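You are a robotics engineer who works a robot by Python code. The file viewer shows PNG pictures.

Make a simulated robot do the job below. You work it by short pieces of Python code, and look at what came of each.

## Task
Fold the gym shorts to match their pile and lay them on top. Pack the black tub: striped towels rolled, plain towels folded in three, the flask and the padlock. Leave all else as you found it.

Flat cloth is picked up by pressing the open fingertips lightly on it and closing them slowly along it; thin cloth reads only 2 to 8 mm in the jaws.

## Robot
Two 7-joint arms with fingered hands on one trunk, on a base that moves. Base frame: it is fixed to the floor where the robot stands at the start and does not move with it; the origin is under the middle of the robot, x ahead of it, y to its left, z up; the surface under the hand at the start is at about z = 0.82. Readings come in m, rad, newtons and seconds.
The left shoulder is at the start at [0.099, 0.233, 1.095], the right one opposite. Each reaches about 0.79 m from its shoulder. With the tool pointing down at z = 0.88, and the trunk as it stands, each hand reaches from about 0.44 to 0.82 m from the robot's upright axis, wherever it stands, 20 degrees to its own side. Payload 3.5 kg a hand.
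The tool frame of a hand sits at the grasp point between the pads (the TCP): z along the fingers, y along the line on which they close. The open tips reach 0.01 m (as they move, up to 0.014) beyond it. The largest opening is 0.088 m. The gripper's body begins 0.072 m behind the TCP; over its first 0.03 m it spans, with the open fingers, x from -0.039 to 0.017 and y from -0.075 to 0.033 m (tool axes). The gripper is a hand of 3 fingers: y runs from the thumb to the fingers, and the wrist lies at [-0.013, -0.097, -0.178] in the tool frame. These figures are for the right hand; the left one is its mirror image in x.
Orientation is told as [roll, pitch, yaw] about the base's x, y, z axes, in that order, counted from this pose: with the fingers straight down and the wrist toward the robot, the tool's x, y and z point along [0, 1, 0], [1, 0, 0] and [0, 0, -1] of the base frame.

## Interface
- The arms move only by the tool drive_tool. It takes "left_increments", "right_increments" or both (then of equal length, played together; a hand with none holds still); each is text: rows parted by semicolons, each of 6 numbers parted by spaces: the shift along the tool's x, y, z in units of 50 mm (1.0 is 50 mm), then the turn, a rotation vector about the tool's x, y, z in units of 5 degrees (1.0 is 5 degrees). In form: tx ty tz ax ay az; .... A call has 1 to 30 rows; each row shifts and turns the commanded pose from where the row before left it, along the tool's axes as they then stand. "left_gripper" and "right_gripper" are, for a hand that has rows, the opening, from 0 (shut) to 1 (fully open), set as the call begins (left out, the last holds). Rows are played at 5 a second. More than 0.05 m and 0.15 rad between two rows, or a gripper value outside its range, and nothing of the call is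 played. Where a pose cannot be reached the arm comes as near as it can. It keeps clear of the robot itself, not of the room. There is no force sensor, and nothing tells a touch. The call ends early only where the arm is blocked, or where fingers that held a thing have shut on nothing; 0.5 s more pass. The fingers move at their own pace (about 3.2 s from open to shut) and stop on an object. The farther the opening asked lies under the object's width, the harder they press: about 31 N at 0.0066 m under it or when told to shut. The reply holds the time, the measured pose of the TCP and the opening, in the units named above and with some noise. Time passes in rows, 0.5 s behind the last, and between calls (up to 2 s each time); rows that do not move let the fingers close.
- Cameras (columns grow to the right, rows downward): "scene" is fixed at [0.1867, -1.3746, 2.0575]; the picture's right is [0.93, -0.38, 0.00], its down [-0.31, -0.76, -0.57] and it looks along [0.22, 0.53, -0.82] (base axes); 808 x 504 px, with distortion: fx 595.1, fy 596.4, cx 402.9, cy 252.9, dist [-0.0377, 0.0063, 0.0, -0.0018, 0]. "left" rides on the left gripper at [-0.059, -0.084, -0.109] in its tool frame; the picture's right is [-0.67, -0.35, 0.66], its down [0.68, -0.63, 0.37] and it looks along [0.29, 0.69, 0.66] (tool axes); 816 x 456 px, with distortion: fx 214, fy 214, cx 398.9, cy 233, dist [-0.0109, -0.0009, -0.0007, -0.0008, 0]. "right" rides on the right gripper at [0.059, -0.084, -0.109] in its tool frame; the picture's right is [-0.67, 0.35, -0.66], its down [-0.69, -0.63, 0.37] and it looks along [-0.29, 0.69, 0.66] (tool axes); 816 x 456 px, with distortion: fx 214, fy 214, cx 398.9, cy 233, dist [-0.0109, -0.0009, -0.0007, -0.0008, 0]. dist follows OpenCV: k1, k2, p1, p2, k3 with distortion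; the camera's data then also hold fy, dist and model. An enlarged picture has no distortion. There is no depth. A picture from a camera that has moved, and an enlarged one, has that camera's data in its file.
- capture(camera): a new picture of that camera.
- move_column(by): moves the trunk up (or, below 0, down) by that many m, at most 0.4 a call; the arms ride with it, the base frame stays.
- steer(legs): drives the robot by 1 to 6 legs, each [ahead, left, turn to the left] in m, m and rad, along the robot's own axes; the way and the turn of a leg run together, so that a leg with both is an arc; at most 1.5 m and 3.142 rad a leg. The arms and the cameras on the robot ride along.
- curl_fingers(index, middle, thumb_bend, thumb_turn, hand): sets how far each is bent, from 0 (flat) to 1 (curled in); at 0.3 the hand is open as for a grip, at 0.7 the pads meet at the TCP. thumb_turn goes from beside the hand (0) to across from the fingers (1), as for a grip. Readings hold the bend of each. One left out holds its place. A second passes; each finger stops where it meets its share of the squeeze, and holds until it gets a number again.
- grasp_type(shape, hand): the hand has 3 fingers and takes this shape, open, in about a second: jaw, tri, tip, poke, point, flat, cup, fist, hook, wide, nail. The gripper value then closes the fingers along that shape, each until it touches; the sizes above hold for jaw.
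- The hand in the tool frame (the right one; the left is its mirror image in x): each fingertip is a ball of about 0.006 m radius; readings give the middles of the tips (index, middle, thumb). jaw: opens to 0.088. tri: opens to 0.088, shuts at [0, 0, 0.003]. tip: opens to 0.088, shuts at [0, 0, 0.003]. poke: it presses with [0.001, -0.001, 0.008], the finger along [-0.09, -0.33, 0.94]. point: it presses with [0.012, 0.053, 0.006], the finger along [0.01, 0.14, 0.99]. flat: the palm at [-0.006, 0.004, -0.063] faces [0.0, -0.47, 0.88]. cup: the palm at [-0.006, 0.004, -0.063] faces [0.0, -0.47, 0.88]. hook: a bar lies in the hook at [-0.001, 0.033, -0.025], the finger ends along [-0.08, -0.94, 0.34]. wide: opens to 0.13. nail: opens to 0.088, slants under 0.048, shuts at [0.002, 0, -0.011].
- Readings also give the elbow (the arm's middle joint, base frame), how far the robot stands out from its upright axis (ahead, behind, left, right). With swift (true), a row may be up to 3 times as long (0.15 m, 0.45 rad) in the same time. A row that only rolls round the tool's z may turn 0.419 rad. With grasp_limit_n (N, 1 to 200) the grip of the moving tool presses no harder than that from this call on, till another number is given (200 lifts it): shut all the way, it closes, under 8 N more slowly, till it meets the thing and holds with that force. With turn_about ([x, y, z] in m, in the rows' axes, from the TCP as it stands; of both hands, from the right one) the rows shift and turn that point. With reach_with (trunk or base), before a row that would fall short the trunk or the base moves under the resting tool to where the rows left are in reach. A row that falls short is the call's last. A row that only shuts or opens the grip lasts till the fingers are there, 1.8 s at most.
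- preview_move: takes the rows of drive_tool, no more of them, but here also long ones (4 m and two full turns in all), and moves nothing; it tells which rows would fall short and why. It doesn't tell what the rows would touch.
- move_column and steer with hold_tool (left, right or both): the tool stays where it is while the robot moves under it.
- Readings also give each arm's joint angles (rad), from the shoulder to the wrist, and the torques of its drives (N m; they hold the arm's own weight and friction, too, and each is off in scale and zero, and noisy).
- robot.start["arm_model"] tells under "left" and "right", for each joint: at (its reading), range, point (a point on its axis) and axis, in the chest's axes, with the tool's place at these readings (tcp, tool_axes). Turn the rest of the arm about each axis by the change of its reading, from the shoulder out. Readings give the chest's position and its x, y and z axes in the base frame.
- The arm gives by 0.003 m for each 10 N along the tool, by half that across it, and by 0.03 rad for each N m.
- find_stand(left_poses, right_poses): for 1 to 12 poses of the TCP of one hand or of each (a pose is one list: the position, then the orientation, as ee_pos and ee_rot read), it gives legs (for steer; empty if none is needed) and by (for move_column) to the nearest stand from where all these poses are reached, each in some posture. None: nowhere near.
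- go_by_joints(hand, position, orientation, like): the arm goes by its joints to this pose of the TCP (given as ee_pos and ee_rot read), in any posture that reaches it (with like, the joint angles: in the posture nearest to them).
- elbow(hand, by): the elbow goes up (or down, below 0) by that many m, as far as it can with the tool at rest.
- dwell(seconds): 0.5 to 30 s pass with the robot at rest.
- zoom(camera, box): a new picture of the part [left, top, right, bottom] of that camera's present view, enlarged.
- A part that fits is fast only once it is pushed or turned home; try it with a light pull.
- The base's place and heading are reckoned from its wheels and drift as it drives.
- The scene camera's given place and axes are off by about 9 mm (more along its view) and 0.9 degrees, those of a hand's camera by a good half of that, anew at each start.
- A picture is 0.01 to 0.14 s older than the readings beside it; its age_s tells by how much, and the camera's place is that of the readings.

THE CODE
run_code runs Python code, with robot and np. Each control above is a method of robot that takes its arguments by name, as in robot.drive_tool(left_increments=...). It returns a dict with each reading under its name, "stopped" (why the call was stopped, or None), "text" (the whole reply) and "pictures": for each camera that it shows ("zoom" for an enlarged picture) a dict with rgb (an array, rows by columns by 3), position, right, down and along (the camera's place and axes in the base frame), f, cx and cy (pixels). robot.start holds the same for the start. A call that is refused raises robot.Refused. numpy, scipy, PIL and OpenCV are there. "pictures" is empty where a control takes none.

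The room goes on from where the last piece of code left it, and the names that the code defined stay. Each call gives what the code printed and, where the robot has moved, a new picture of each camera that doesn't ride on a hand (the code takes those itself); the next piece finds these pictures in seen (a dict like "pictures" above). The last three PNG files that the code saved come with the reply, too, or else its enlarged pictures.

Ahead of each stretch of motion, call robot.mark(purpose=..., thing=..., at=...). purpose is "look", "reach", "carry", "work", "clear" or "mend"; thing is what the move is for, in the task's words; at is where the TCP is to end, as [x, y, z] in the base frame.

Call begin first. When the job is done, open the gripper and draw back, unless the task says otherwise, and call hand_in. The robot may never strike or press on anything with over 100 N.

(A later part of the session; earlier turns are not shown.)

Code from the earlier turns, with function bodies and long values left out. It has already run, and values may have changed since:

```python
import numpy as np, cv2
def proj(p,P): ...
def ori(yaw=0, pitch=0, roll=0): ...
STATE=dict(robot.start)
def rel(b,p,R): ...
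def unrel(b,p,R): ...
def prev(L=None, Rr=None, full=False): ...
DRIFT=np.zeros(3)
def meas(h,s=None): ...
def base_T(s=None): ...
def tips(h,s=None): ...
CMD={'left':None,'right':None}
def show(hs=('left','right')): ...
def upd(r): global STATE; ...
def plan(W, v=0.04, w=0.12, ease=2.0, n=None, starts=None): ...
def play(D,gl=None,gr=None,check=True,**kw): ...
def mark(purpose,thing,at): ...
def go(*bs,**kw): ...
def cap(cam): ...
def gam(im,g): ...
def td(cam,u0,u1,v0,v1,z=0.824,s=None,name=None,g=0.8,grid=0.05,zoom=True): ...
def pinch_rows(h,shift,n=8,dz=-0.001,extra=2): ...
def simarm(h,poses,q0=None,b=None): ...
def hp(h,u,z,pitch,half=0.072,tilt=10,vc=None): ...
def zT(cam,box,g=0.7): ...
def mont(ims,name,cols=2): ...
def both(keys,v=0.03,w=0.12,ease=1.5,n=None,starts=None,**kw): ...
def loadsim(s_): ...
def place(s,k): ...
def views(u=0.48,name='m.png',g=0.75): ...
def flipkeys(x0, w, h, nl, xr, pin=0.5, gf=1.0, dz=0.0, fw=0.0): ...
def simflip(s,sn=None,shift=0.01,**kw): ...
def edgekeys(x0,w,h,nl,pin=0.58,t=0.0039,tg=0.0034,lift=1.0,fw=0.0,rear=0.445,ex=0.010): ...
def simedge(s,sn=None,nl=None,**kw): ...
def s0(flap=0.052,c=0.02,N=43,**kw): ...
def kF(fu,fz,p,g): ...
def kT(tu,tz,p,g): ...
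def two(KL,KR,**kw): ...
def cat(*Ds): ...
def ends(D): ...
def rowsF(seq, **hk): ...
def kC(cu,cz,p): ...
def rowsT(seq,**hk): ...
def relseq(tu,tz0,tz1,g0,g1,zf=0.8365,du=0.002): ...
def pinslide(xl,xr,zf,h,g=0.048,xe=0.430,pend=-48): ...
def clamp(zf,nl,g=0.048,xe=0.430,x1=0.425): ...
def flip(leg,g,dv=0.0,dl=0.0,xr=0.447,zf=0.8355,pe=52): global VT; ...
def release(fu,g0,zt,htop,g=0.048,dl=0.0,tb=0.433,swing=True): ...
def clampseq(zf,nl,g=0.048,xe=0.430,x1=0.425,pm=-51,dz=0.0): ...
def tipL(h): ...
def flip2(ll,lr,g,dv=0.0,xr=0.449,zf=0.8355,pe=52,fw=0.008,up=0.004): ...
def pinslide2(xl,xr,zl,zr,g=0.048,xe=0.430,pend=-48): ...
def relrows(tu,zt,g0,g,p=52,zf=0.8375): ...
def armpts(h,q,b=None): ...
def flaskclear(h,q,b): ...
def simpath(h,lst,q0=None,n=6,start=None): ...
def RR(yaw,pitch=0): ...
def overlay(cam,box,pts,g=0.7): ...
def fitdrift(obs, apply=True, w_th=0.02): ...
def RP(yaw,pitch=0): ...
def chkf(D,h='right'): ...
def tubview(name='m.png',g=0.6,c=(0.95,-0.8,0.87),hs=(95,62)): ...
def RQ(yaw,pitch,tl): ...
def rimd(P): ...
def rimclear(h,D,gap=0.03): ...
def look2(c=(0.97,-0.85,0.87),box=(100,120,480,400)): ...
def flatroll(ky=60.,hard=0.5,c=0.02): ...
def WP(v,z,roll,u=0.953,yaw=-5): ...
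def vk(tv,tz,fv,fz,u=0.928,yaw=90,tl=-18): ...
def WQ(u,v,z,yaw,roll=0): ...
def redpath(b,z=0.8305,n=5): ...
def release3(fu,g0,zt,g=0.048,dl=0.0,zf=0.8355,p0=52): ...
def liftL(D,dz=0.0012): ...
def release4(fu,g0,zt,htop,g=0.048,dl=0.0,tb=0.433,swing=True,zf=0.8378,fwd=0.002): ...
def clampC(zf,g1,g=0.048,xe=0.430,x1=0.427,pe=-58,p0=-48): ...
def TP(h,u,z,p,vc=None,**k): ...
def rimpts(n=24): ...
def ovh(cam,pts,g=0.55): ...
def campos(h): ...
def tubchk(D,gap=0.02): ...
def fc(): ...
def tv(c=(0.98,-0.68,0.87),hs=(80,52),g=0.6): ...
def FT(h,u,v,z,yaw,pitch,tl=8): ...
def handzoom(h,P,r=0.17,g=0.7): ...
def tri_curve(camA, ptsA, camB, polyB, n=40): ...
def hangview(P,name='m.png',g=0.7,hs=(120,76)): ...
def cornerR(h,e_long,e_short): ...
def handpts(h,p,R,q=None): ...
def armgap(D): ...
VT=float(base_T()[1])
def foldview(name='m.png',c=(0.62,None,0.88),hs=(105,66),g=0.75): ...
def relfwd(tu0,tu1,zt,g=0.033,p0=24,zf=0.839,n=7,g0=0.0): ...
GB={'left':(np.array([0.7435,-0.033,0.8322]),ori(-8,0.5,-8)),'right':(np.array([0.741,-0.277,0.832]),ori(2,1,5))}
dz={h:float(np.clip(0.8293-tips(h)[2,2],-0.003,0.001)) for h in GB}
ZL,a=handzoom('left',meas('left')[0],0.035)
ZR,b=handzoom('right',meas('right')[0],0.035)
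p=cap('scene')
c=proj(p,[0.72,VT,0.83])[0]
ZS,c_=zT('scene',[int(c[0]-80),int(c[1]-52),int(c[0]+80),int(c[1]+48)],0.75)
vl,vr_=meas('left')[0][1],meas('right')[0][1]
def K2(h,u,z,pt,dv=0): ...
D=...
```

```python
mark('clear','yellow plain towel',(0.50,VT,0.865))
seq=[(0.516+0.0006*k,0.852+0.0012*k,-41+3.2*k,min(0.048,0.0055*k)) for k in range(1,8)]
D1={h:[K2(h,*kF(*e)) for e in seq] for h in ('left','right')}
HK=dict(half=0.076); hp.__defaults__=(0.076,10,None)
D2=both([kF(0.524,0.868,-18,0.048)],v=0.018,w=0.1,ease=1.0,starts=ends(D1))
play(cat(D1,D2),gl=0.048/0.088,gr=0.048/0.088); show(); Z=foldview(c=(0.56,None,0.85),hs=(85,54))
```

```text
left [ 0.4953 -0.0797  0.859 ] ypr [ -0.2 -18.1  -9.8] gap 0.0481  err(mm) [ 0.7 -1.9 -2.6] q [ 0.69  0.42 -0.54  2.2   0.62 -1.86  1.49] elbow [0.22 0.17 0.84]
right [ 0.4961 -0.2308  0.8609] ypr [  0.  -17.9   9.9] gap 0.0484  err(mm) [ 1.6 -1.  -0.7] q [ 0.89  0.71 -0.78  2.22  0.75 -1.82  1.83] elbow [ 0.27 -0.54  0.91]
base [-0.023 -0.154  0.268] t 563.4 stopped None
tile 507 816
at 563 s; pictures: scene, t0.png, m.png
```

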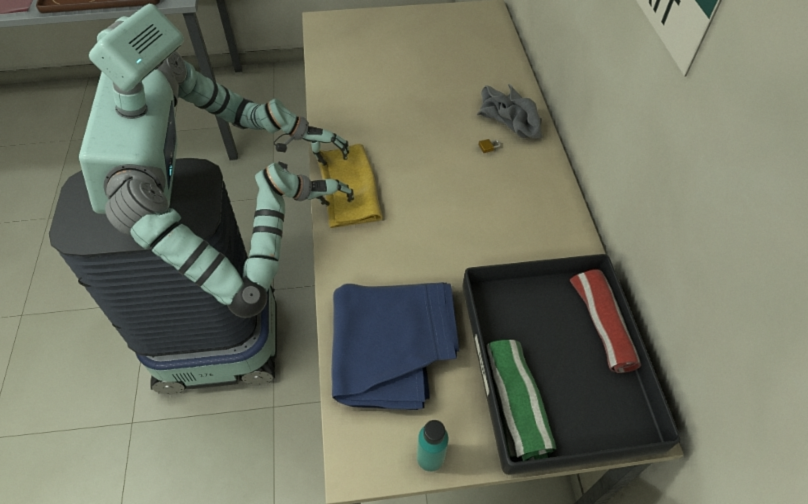

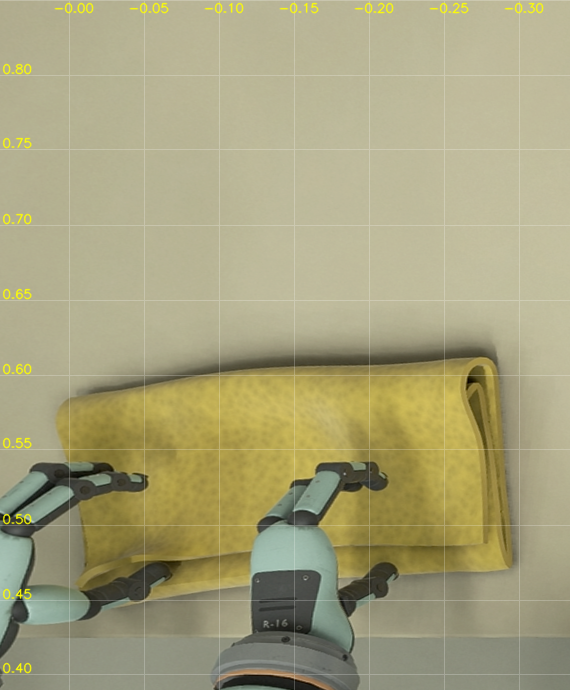

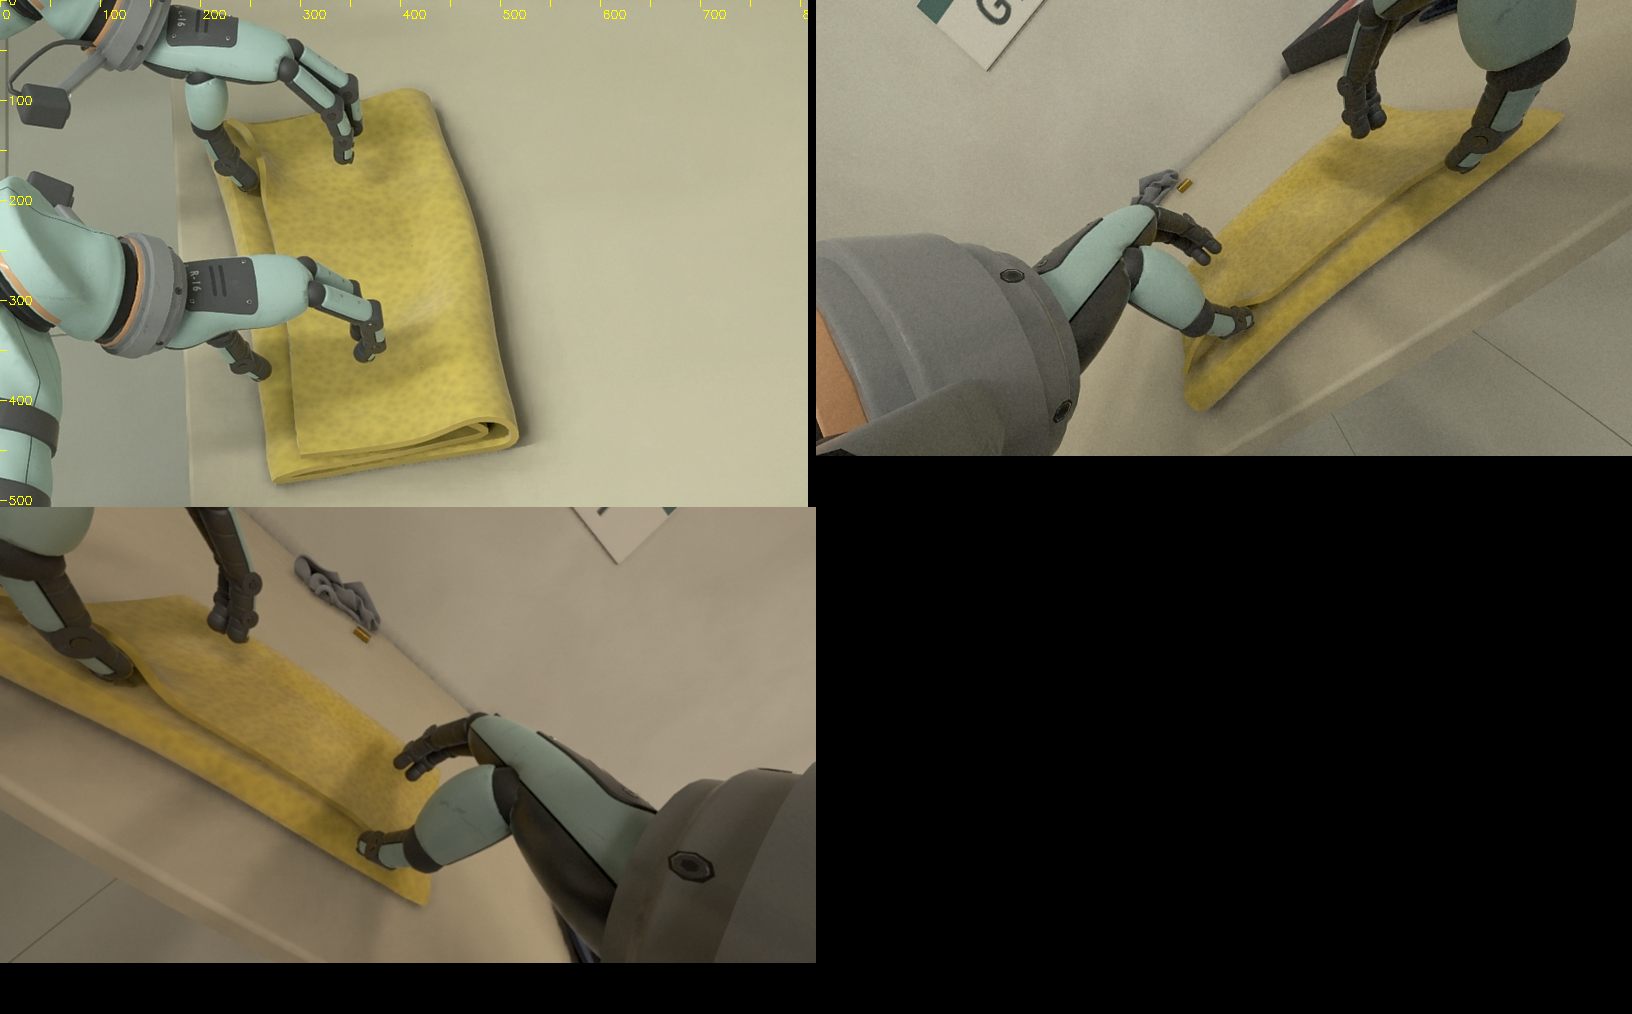

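```python
mark('reach','yellow plain towel',(0.42,VT,0.83))
VT=-0.152
D=pinslide2(0.501,0.513,0.840,0.8385,g=0.058,xe=0.431,pend=-50)
play(D,gl=0.058/0.088,gr=0.058/0.088); print(tips('left').round(4),tips('right').round(4)); Z=foldview(c=(0.48,None,0.85),hs=(85,54))
```

```text
[[ 0.4309 -0.0823  0.8381]
 [ 0.4328 -0.0693  0.8355]
 [ 0.3858 -0.078   0.7836]] [[ 0.4314 -0.2232  0.8386]
 [ 0.4337 -0.2375  0.8378]
 [ 0.3863 -0.2291  0.7843]]
tile 507 816
at 567 s; pictures: scene, t0.png, m.png
```

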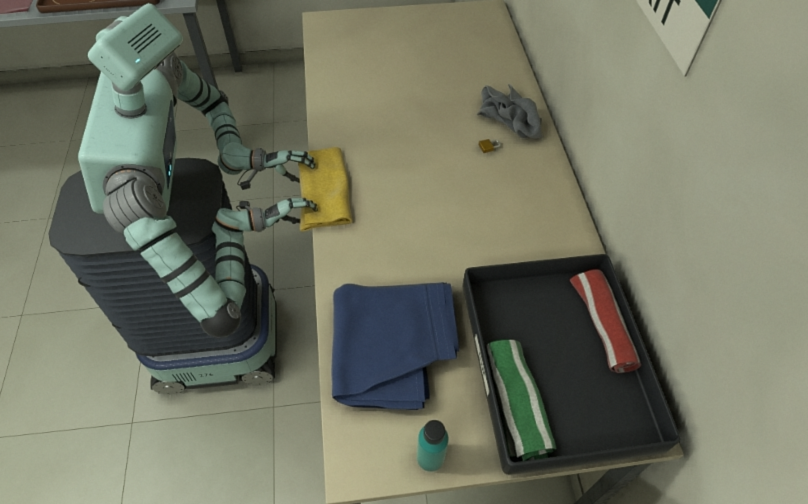

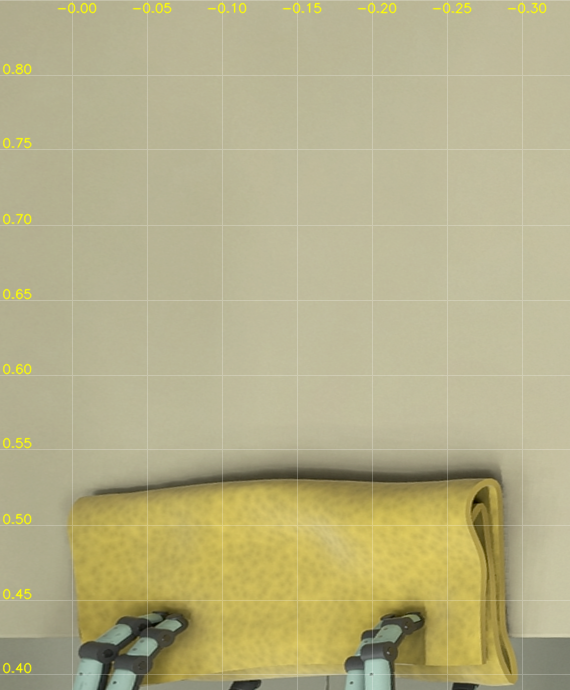

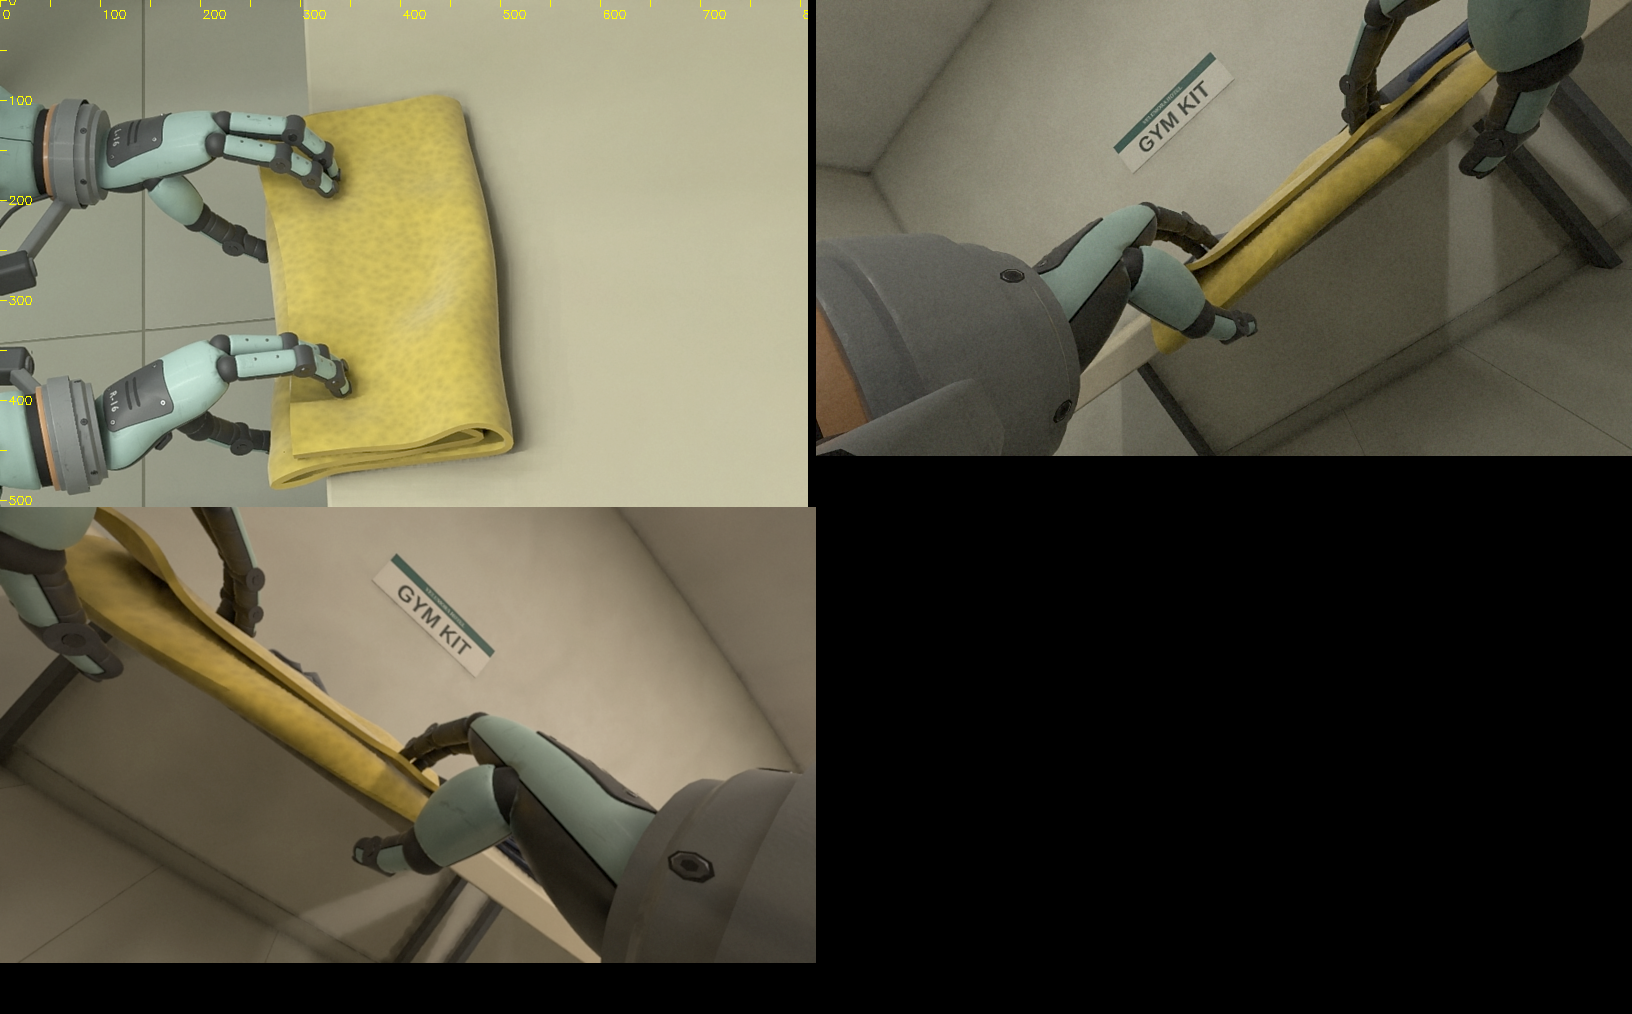

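```python
play(rowsF({'left':clampseq(0.840,3,g=0.058,xe=0.431,pm=-55,x1=0.424),'right':clampseq(0.8385,3,g=0.058,xe=0.431,pm=-55,x1=0.424)},**HK),gl=0,gr=0,grasp_limit_n=8)
print(tipL('left'),tipL('right')); print(tips('left').round(4),tips('right').round(4)); Z=foldview(c=(0.48,None,0.85),hs=(85,54))
```

```text
0.025479844975980555 0.02451912518830969
[[ 0.4212 -0.0841  0.8372]
 [ 0.4254 -0.0684  0.8351]
 [ 0.404  -0.0777  0.8196]] [[ 0.4228 -0.2219  0.8364]
 [ 0.425  -0.2376  0.8364]
 [ 0.4058 -0.2288  0.8199]]
tile 507 816
at 570 s; pictures: scene, t0.png, m.png
```

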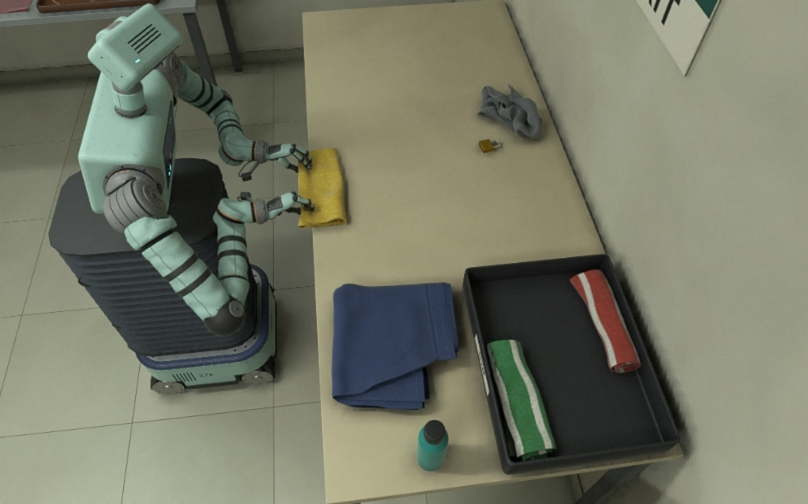

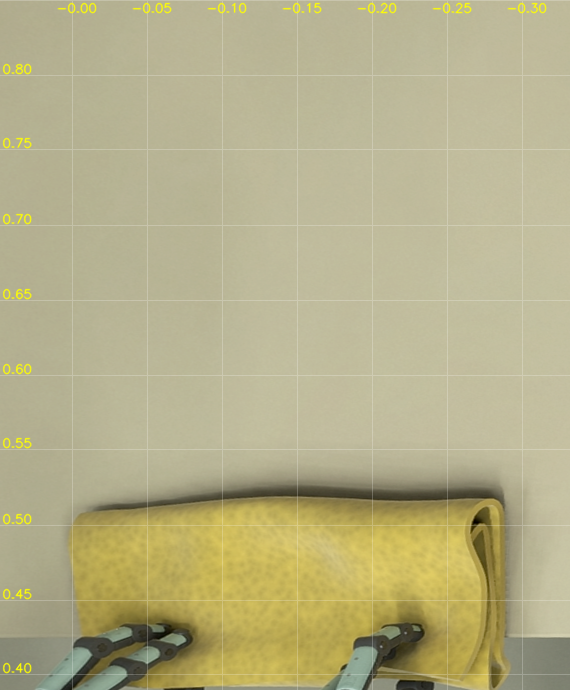

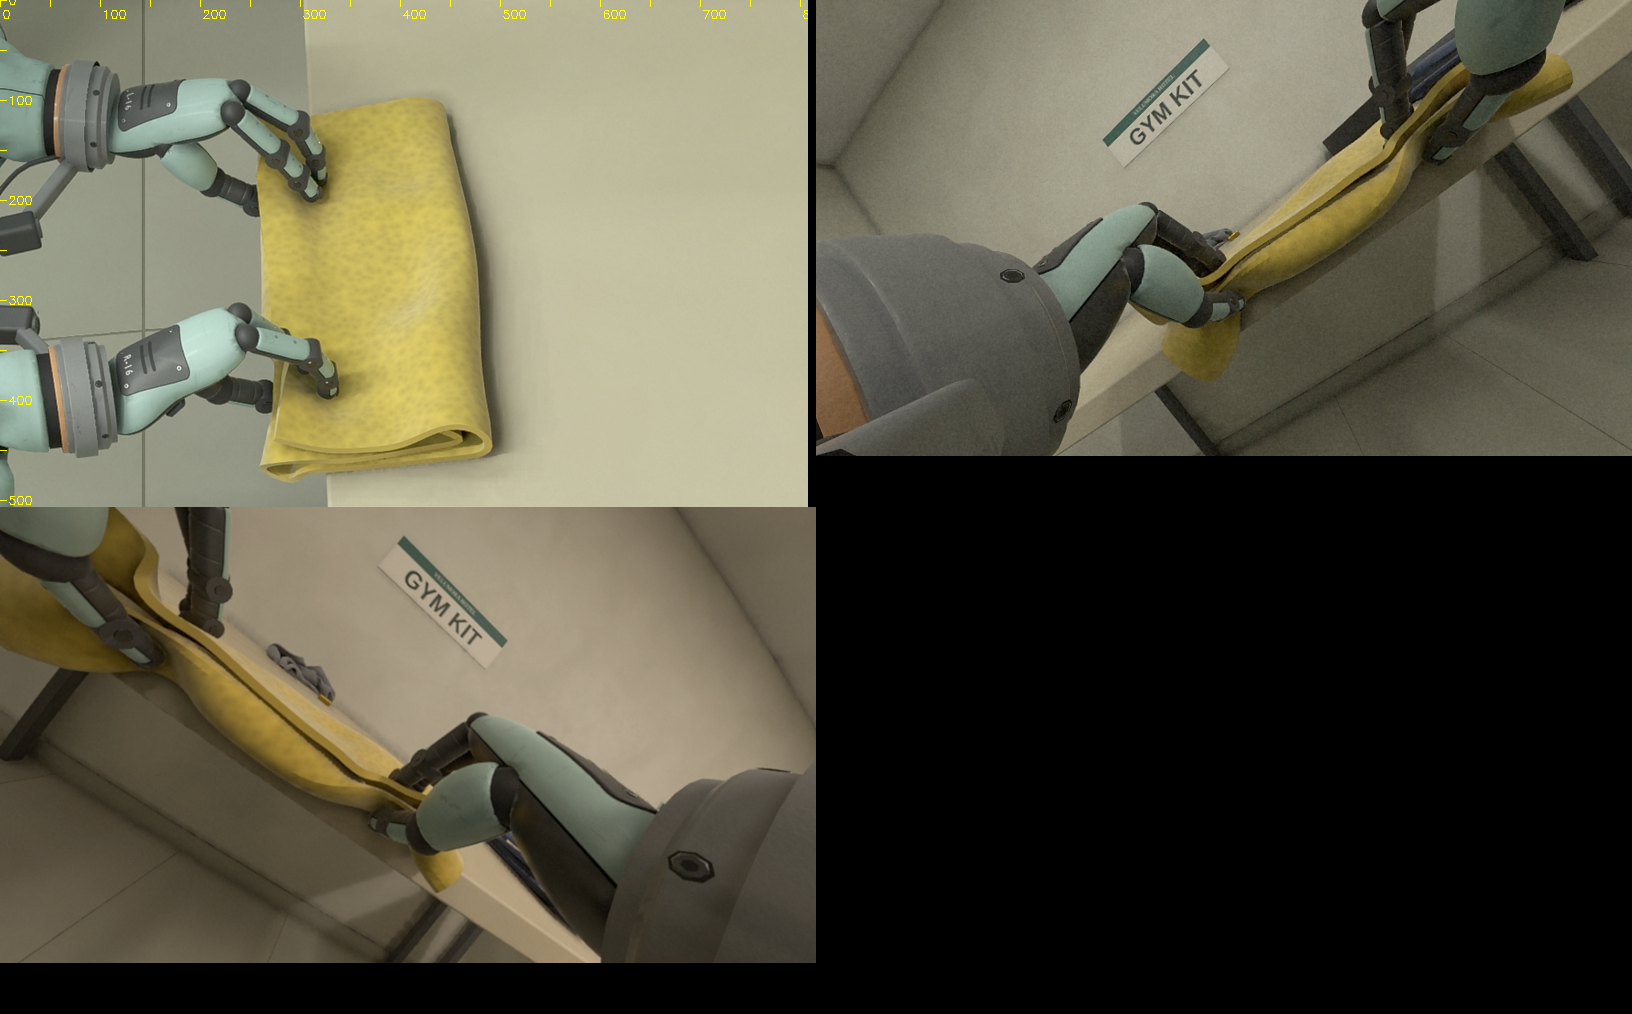

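```python
VC=-0.663; B=(0.177,-0.532,-6)
mark('carry','yellow plain towel',(0.93,VC,0.85))
b0=base_T()
W={h:[hp(h,*kC(0.418,0.865,-48)),hp(h,*kC(0.44,0.915,-46)),hp(h,*kC(0.50,0.98,-45)),unrel(b0,*rel(B,*TP(h,0.99,1.03,-45)))] for h in ('left','right')}
D=plan(W,v=[0.015,0.02,0.03,0.04],w=0.1,ease=2)
play(D); show(); print(tipL('left'),tipL('right'))
p=cap('scene'); c=proj(p,meas('right')[0]+[0,0.05,-0.04])[0]
Z1,a=zT('scene',[int(c[0]-80),int(c[1]-52),int(c[0]+80),int(c[1]+48)],0.75)
mont([a,gam(cap('left')['rgb'],0.75),gam(cap('right')['rgb'],0.75)],'m.png')
```

```text
left [ 0.7895 -0.1209  1.0305] ypr [  6.3 -45.3 -10.4] gap 0.0032  err(mm) [ 0.1 -1.  -1.6] q [ 1.5   0.33 -0.66  0.98  0.14 -0.95  1.41] elbow [0.37 0.07 1.02]
right [ 0.8086 -0.2715  1.0302] ypr [  6.5 -44.9   9.9] gap 0.0  err(mm) [ 2.6 -0.5 -1.9] q [ 1.56  0.69 -1.01  0.98  0.52 -0.48  1.22] elbow [ 0.37 -0.47  1.06]
base [-0.023 -0.154  0.268] t 575.0 stopped None
0.02195074030642238 0.019784716323465533
tile 507 816
at 575 s; pictures: scene, m.png
```

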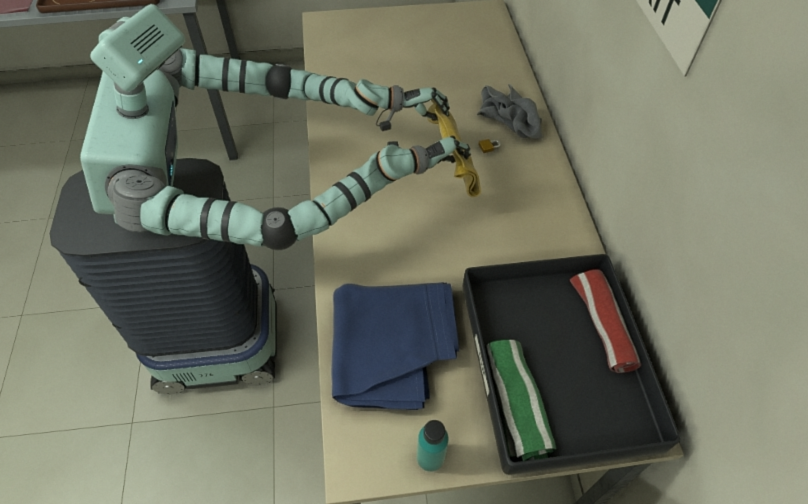

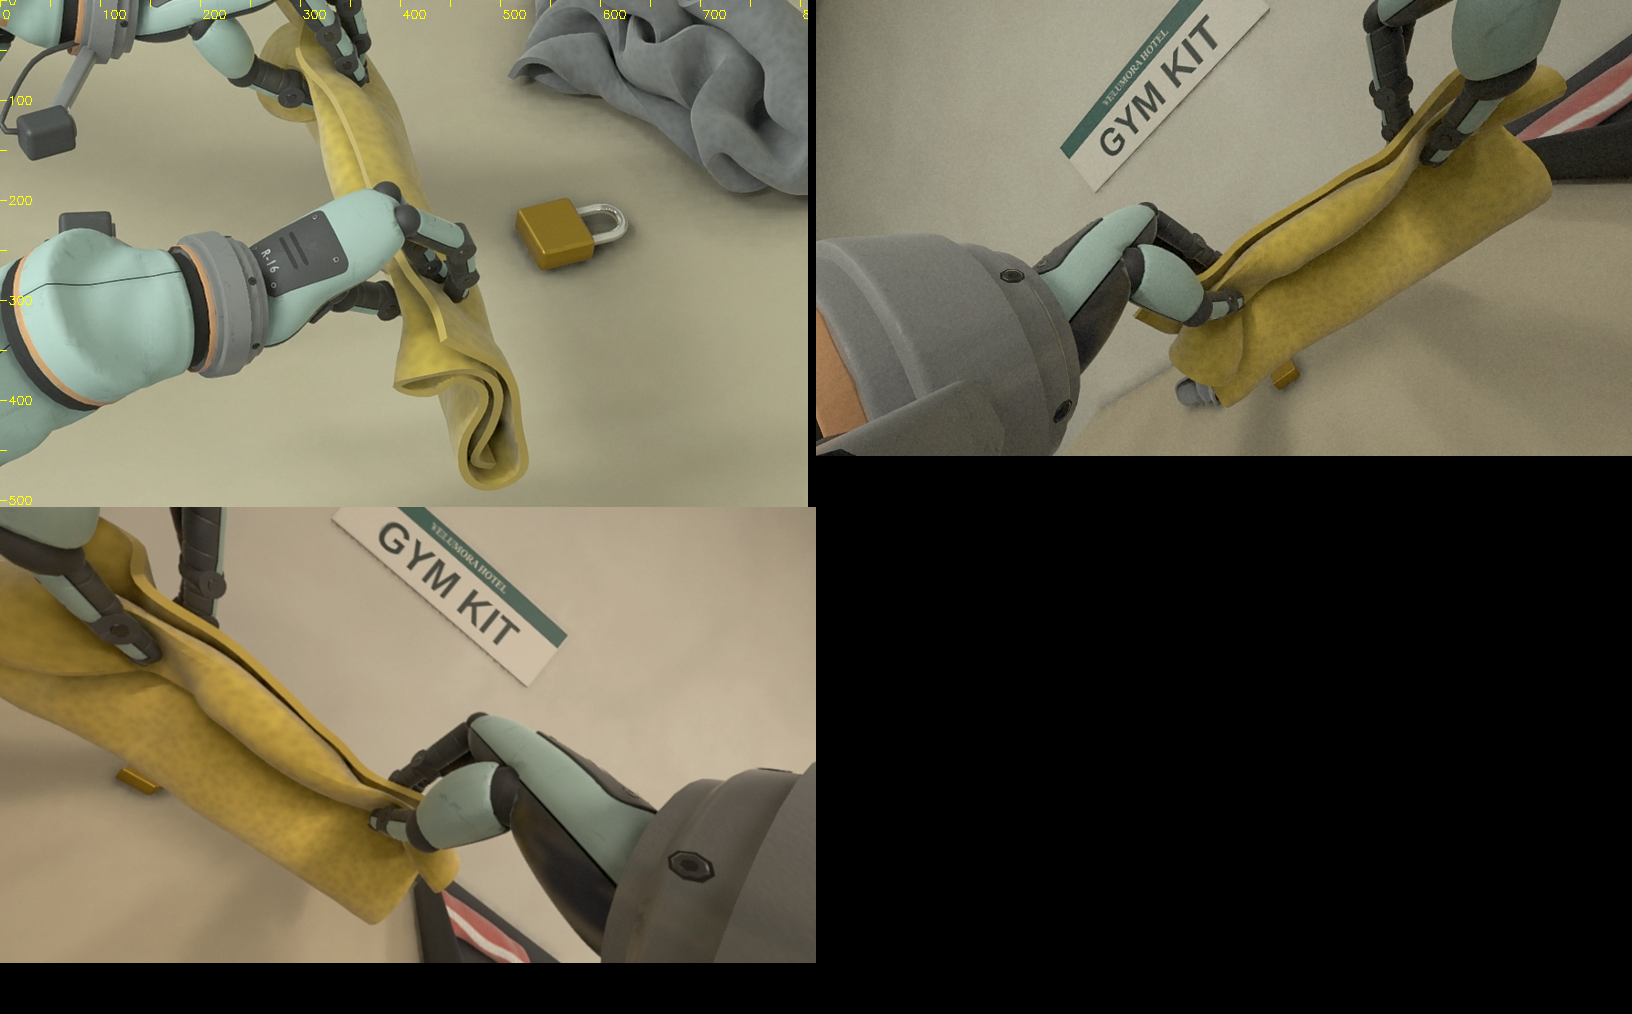

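```python
upd(robot.elbow(hand='right',by=0.125)); CMD['right']=None
q=np.array(STATE['right_joint angles']); print(q,armpts('right',q,B)[3].round(3),flaskclear('right',q,B))
assert flaskclear('right',q,B)>0.05
go(B); show(); print(tipL('left'),tipL('right'))
p=cap('scene'); c=proj(p,[0.97,-0.66,0.98])[0]
ZS,a=overlay('scene',[int(c[0]-85),int(c[1]-55),int(c[0]+85),int(c[1]+52)],np.vstack([tips('left'),tips('right')]),0.6)
PL,b=ovh('left',rimpts()); PR,c_=ovh('right',rimpts())
mont([a,b,c_],'m.png')
```

```text
[ 2.07   0.665 -2.222  0.983 -0.079 -0.374  2.827] [ 0.533 -0.848  1.182] 0.10804078273610161
left [ 0.9798 -0.5857  1.0316] ypr [  0.3 -45.1 -10.2] gap 0.0032  q [ 1.5   0.32 -0.66  0.97  0.14 -0.96  1.41] elbow [ 0.58 -0.35  1.02]
right [ 0.9811 -0.7378  1.0316] ypr [  0.2 -44.8   9.7] gap 0.0  q [ 2.07  0.67 -2.22  0.99 -0.07 -0.37  2.82] elbow [ 0.52 -0.85  1.18]
base [ 0.167 -0.527 -6.142] t 579.6 stopped None
0.02195074030642247 0.019418161601964253
tile 507 816
at 580 s; pictures: scene, m.png
```

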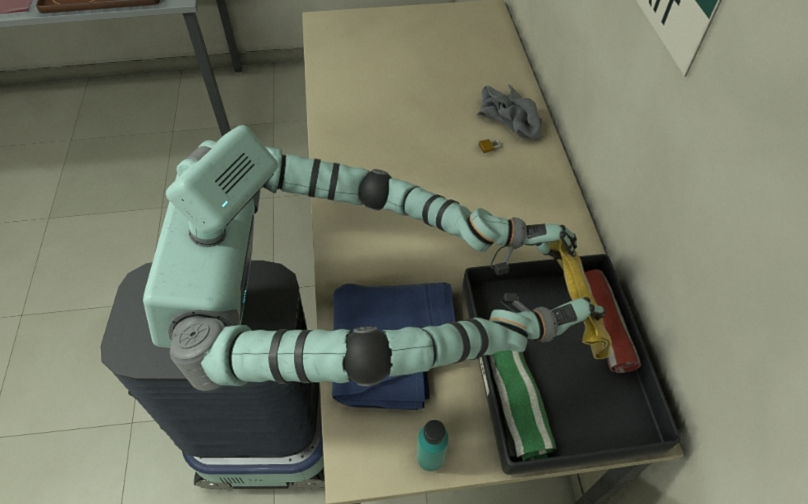

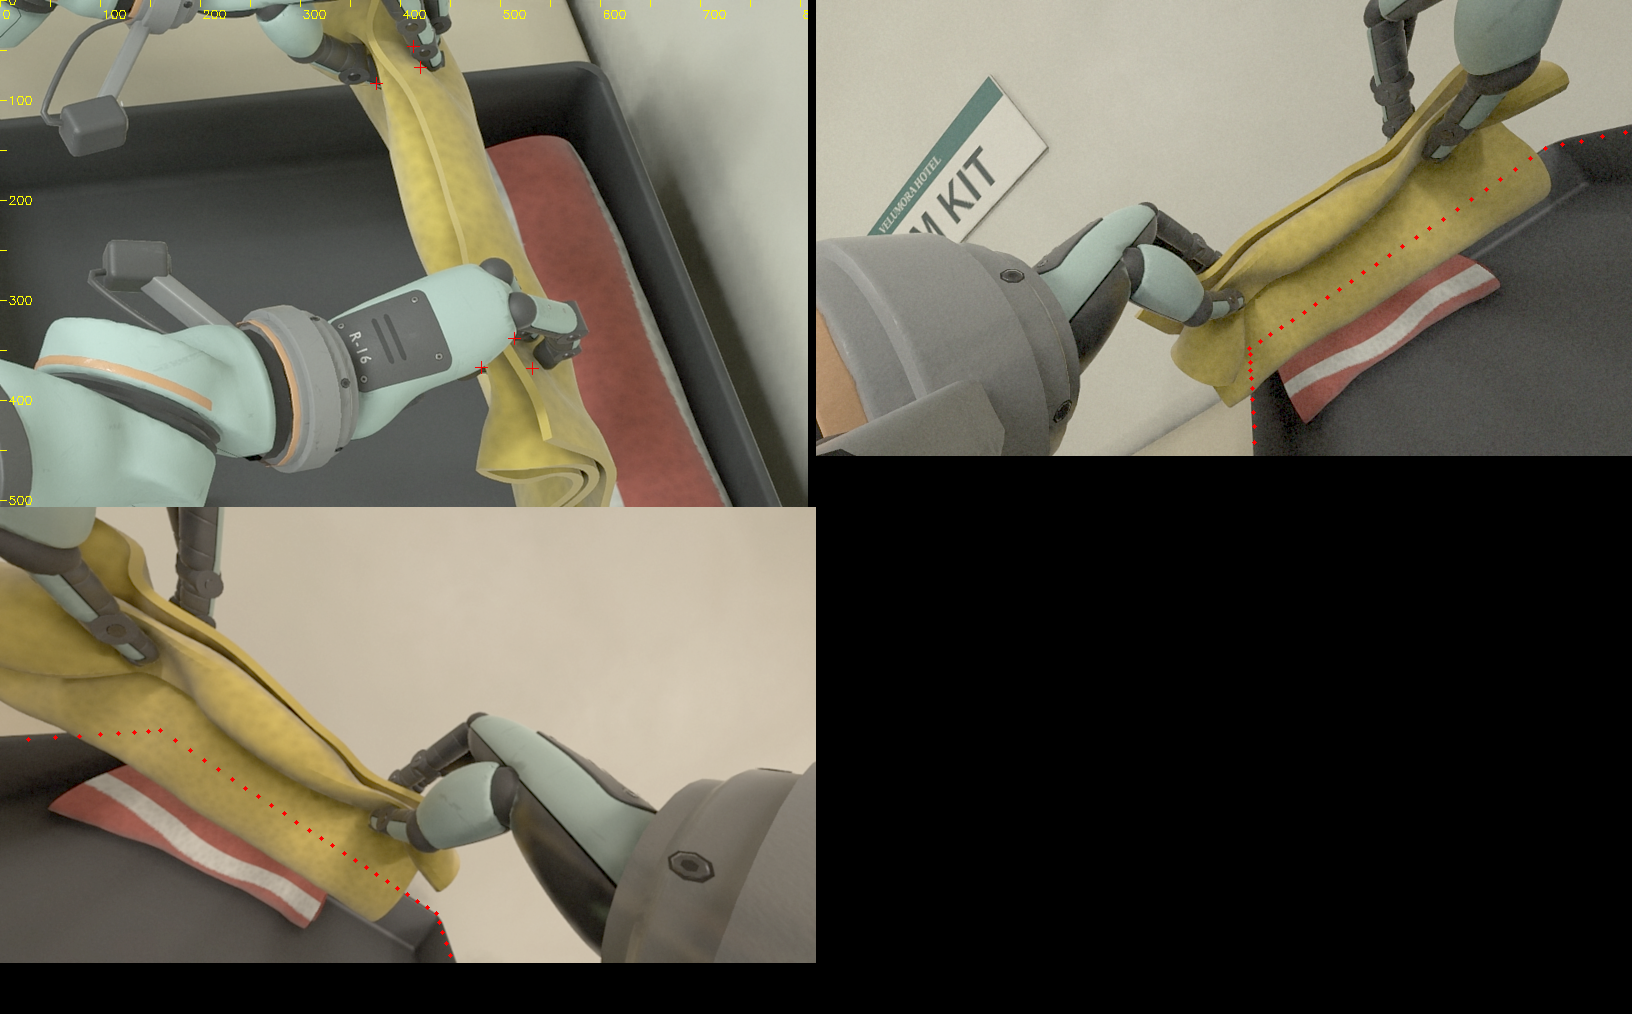

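```python
DRIFT[:2]+=(0.005,0.002); CMD['left']=CMD['right']=None; VT=VC
for u in (1.025,1.02,1.015,1.01,1.005):
    D=both([kC(u-0.003,0.99,-46),kC(u,0.935,-46)],v=0.025,w=0.1,ease=1.5)
    t=prev(D['left'],D['right']); print(u,t[:90])
    if 'short' not in t: break
u-=0.004; D=both([kC(u-0.003,0.99,-46),kC(u,0.935,-46)],v=0.025,w=0.1,ease=1.5)
tubchk(D); play(D); show(); fc(); Z=tv(c=(0.98,-0.68,0.88),hs=(100,64))
```

```text
1.025 left hand would fall short: row 5 (row 5: the arm is stretched; short by 0.008 m and 0.0 r
1.02 every row is in reach
flask clearance [0.1  0.06]
rim clearance cam,forearm,flange,fingers [0.085 0.058 0.064 0.074] [5 5 5 5]
rim clearance cam,forearm,flange,fingers [0.085 0.059 0.064 0.116] [5 5 5 5]
left [ 1.0172 -0.5894  0.9352] ypr [  0.3 -45.7 -10.1] gap 0.0032  err(mm) [ 3.3 -2.4 -1.9] q [ 1.54  0.16 -0.76  0.46 -0.29 -0.57  1.71] elbow [ 0.58 -0.4   1.02]
right [ 1.0179 -0.7413  0.9336] ypr [ -0.2 -45.8  10.4] gap 0.0  err(mm) [ 4.  -2.3 -3.5] q [ 1.62  0.47 -1.52  0.49 -0.71 -0.17  2.69] elbow [ 0.54 -0.82  1.05]
base [ 0.172 -0.525 -6.134] t 582.2 stopped None
flask clearance now 0.037
tile 507 816
at 582 s; pictures: scene, m.png
```

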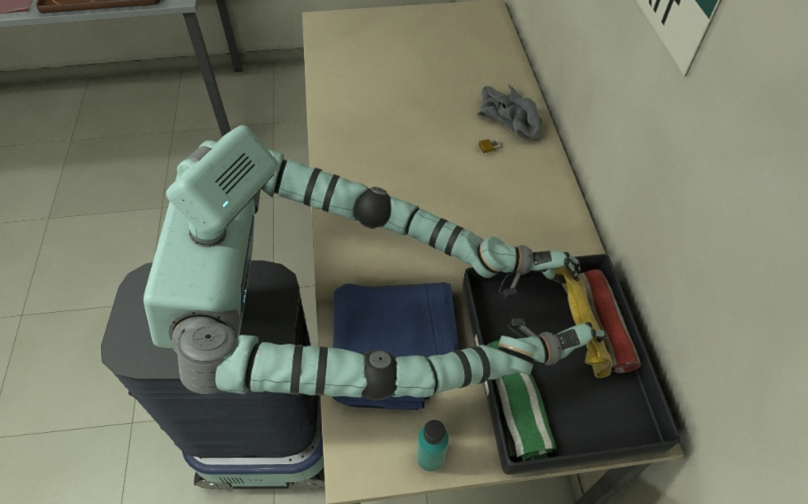

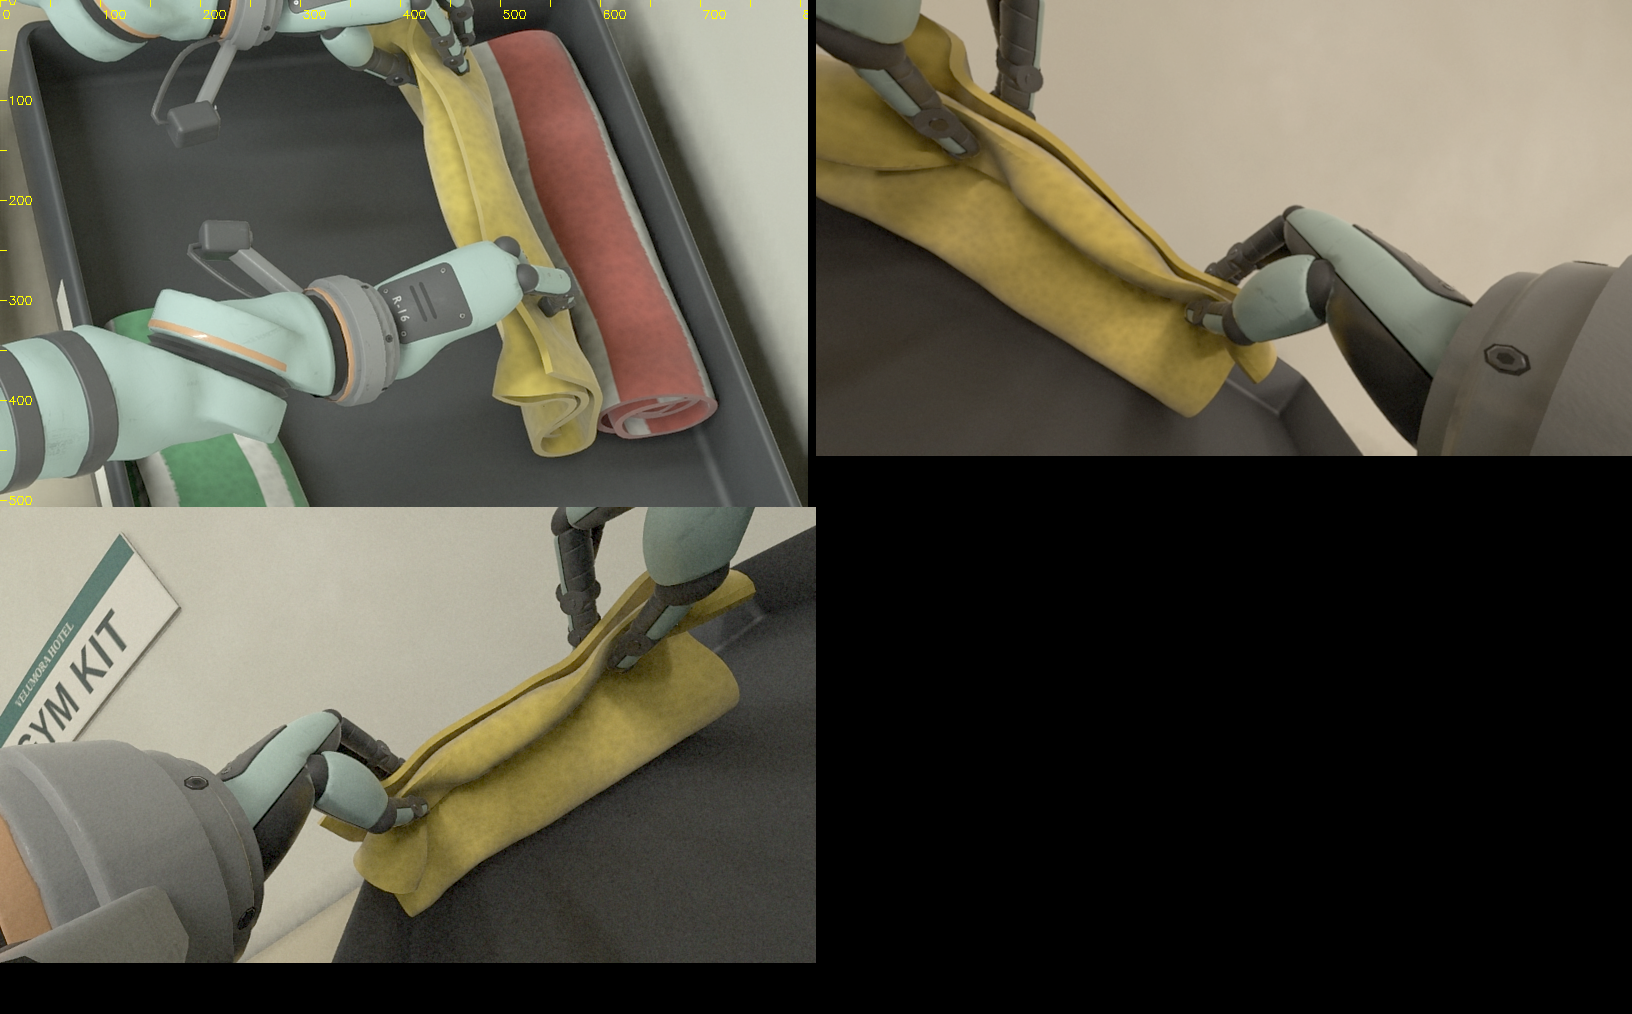

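```python
D=both([kC(1.005,0.917,-44),kC(0.968,0.882,-36),kC(0.938,0.85,-26)],v=0.014,w=0.1,ease=1.2)
for (p,R),e in zip(D['right'],simarm('right',D['right'])): print(p.round(3),e[0].round(2),e[2].round(3),round(flaskclear('right',e[0],None),3))
tubchk(D)
```

```text
[ 1.011 -0.739  0.932] [ 1.64  0.49 -1.59  0.55 -0.59 -0.21  2.65] [ 0.544 -0.826  1.052] 0.034
[ 1.004 -0.739  0.921] [ 1.64  0.53 -1.66  0.62 -0.46 -0.25  2.61] [ 0.543 -0.835  1.056] 0.029
[ 0.996 -0.739  0.911] [ 1.66  0.56 -1.74  0.7  -0.33 -0.29  2.57] [ 0.542 -0.844  1.063] 0.026
[ 0.987 -0.739  0.903] [ 1.69  0.59 -1.81  0.79 -0.22 -0.32  2.54] [ 0.541 -0.851  1.072] 0.024
[ 0.977 -0.739  0.894] [ 1.71  0.62 -1.86  0.86 -0.13 -0.34  2.52] [ 0.539 -0.858  1.08 ] 0.024
[ 0.967 -0.739  0.885] [ 1.73  0.64 -1.91  0.92 -0.06 -0.36  2.51] [ 0.538 -0.863  1.087] 0.022
[ 0.958 -0.739  0.876] [ 1.76  0.65 -1.98  0.96  0.03 -0.35  2.49] [ 0.538 -0.863  1.095] 0.024
[ 0.949 -0.739  0.866] [ 1.79  0.65 -2.04  0.99  0.11 -0.33  2.47] [ 0.538 -0.862  1.103] 0.027
[ 0.94  -0.739  0.857] [ 1.82  0.65 -2.11  1.02  0.18 -0.31  2.45] [ 0.539 -0.86   1.11 ] 0.03
[ 0.937 -0.739  0.853] [ 1.83  0.65 -2.14  1.03  0.2  -0.3   2.45] [ 0.539 -0.859  1.112] 0.032
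flask clearance [0.03 0.02 0.02 0.03]
rim clearance cam,forearm,flange,fingers [0.018 0.033 0.024 0.055] [9 9 9 9]
rim clearance cam,forearm,flange,fingers [0.017 0.033 0.025 0.082] [9 9 9 9]
at 582 s; pictures: none, as the robot has not moved
```

```python
play({h:D[h][:3] for h in D}); c=fc()
if c<0.035:
    upd(robot.elbow(hand='right',by=0.04)); CMD['right']=None; print(np.round(STATE['right_joint angles'],2)); fc()
D=both([kC(0.968,0.882,-36),kC(0.938,0.85,-26)],v=0.014,w=0.1,ease=1.0)
tubchk(D); play(D); show(); fc()
td('scene',0.78,1.15,-0.98,-0.49,z=0.84,s=1400,g=0.6,name='t0.png')
Z=tv(c=(0.95,-0.68,0.87),hs=(100,64))
```

```text
flask clearance now 0.024
[ 1.74  0.55 -1.97  0.73 -0.37 -0.34  2.86]
flask clearance now 0.035
flask clearance [0.03 0.03 0.04]
rim clearance cam,forearm,flange,fingers [0.018 0.033 0.024 0.055] [6 6 6 6]
rim clearance cam,forearm,flange,fingers [0.017 0.033 0.025 0.082] [6 6 6 6]
left [ 0.9379 -0.5889  0.8525] ypr [ -0.4 -26.   -9.7] gap 0.0029  err(mm) [ 1.2 -1.9 -0.2] q [ 1.27  0.23 -0.64  0.97  0.26 -1.03  1.36] elbow [ 0.56 -0.35  0.95]
right [ 0.9369 -0.7394  0.8529] ypr [ -0.1 -26.   10. ] gap 0.0  err(mm) [ 0.2 -0.4  0.2] q [ 1.85  0.65 -2.16  1.05  0.2  -0.31  2.48] elbow [ 0.54 -0.86  1.12]
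base [ 0.172 -0.525 -6.134] t 587.4 stopped None
flask clearance now 0.035
tile 507 816
at 587 s; pictures: scene, t0.png, m.png
```

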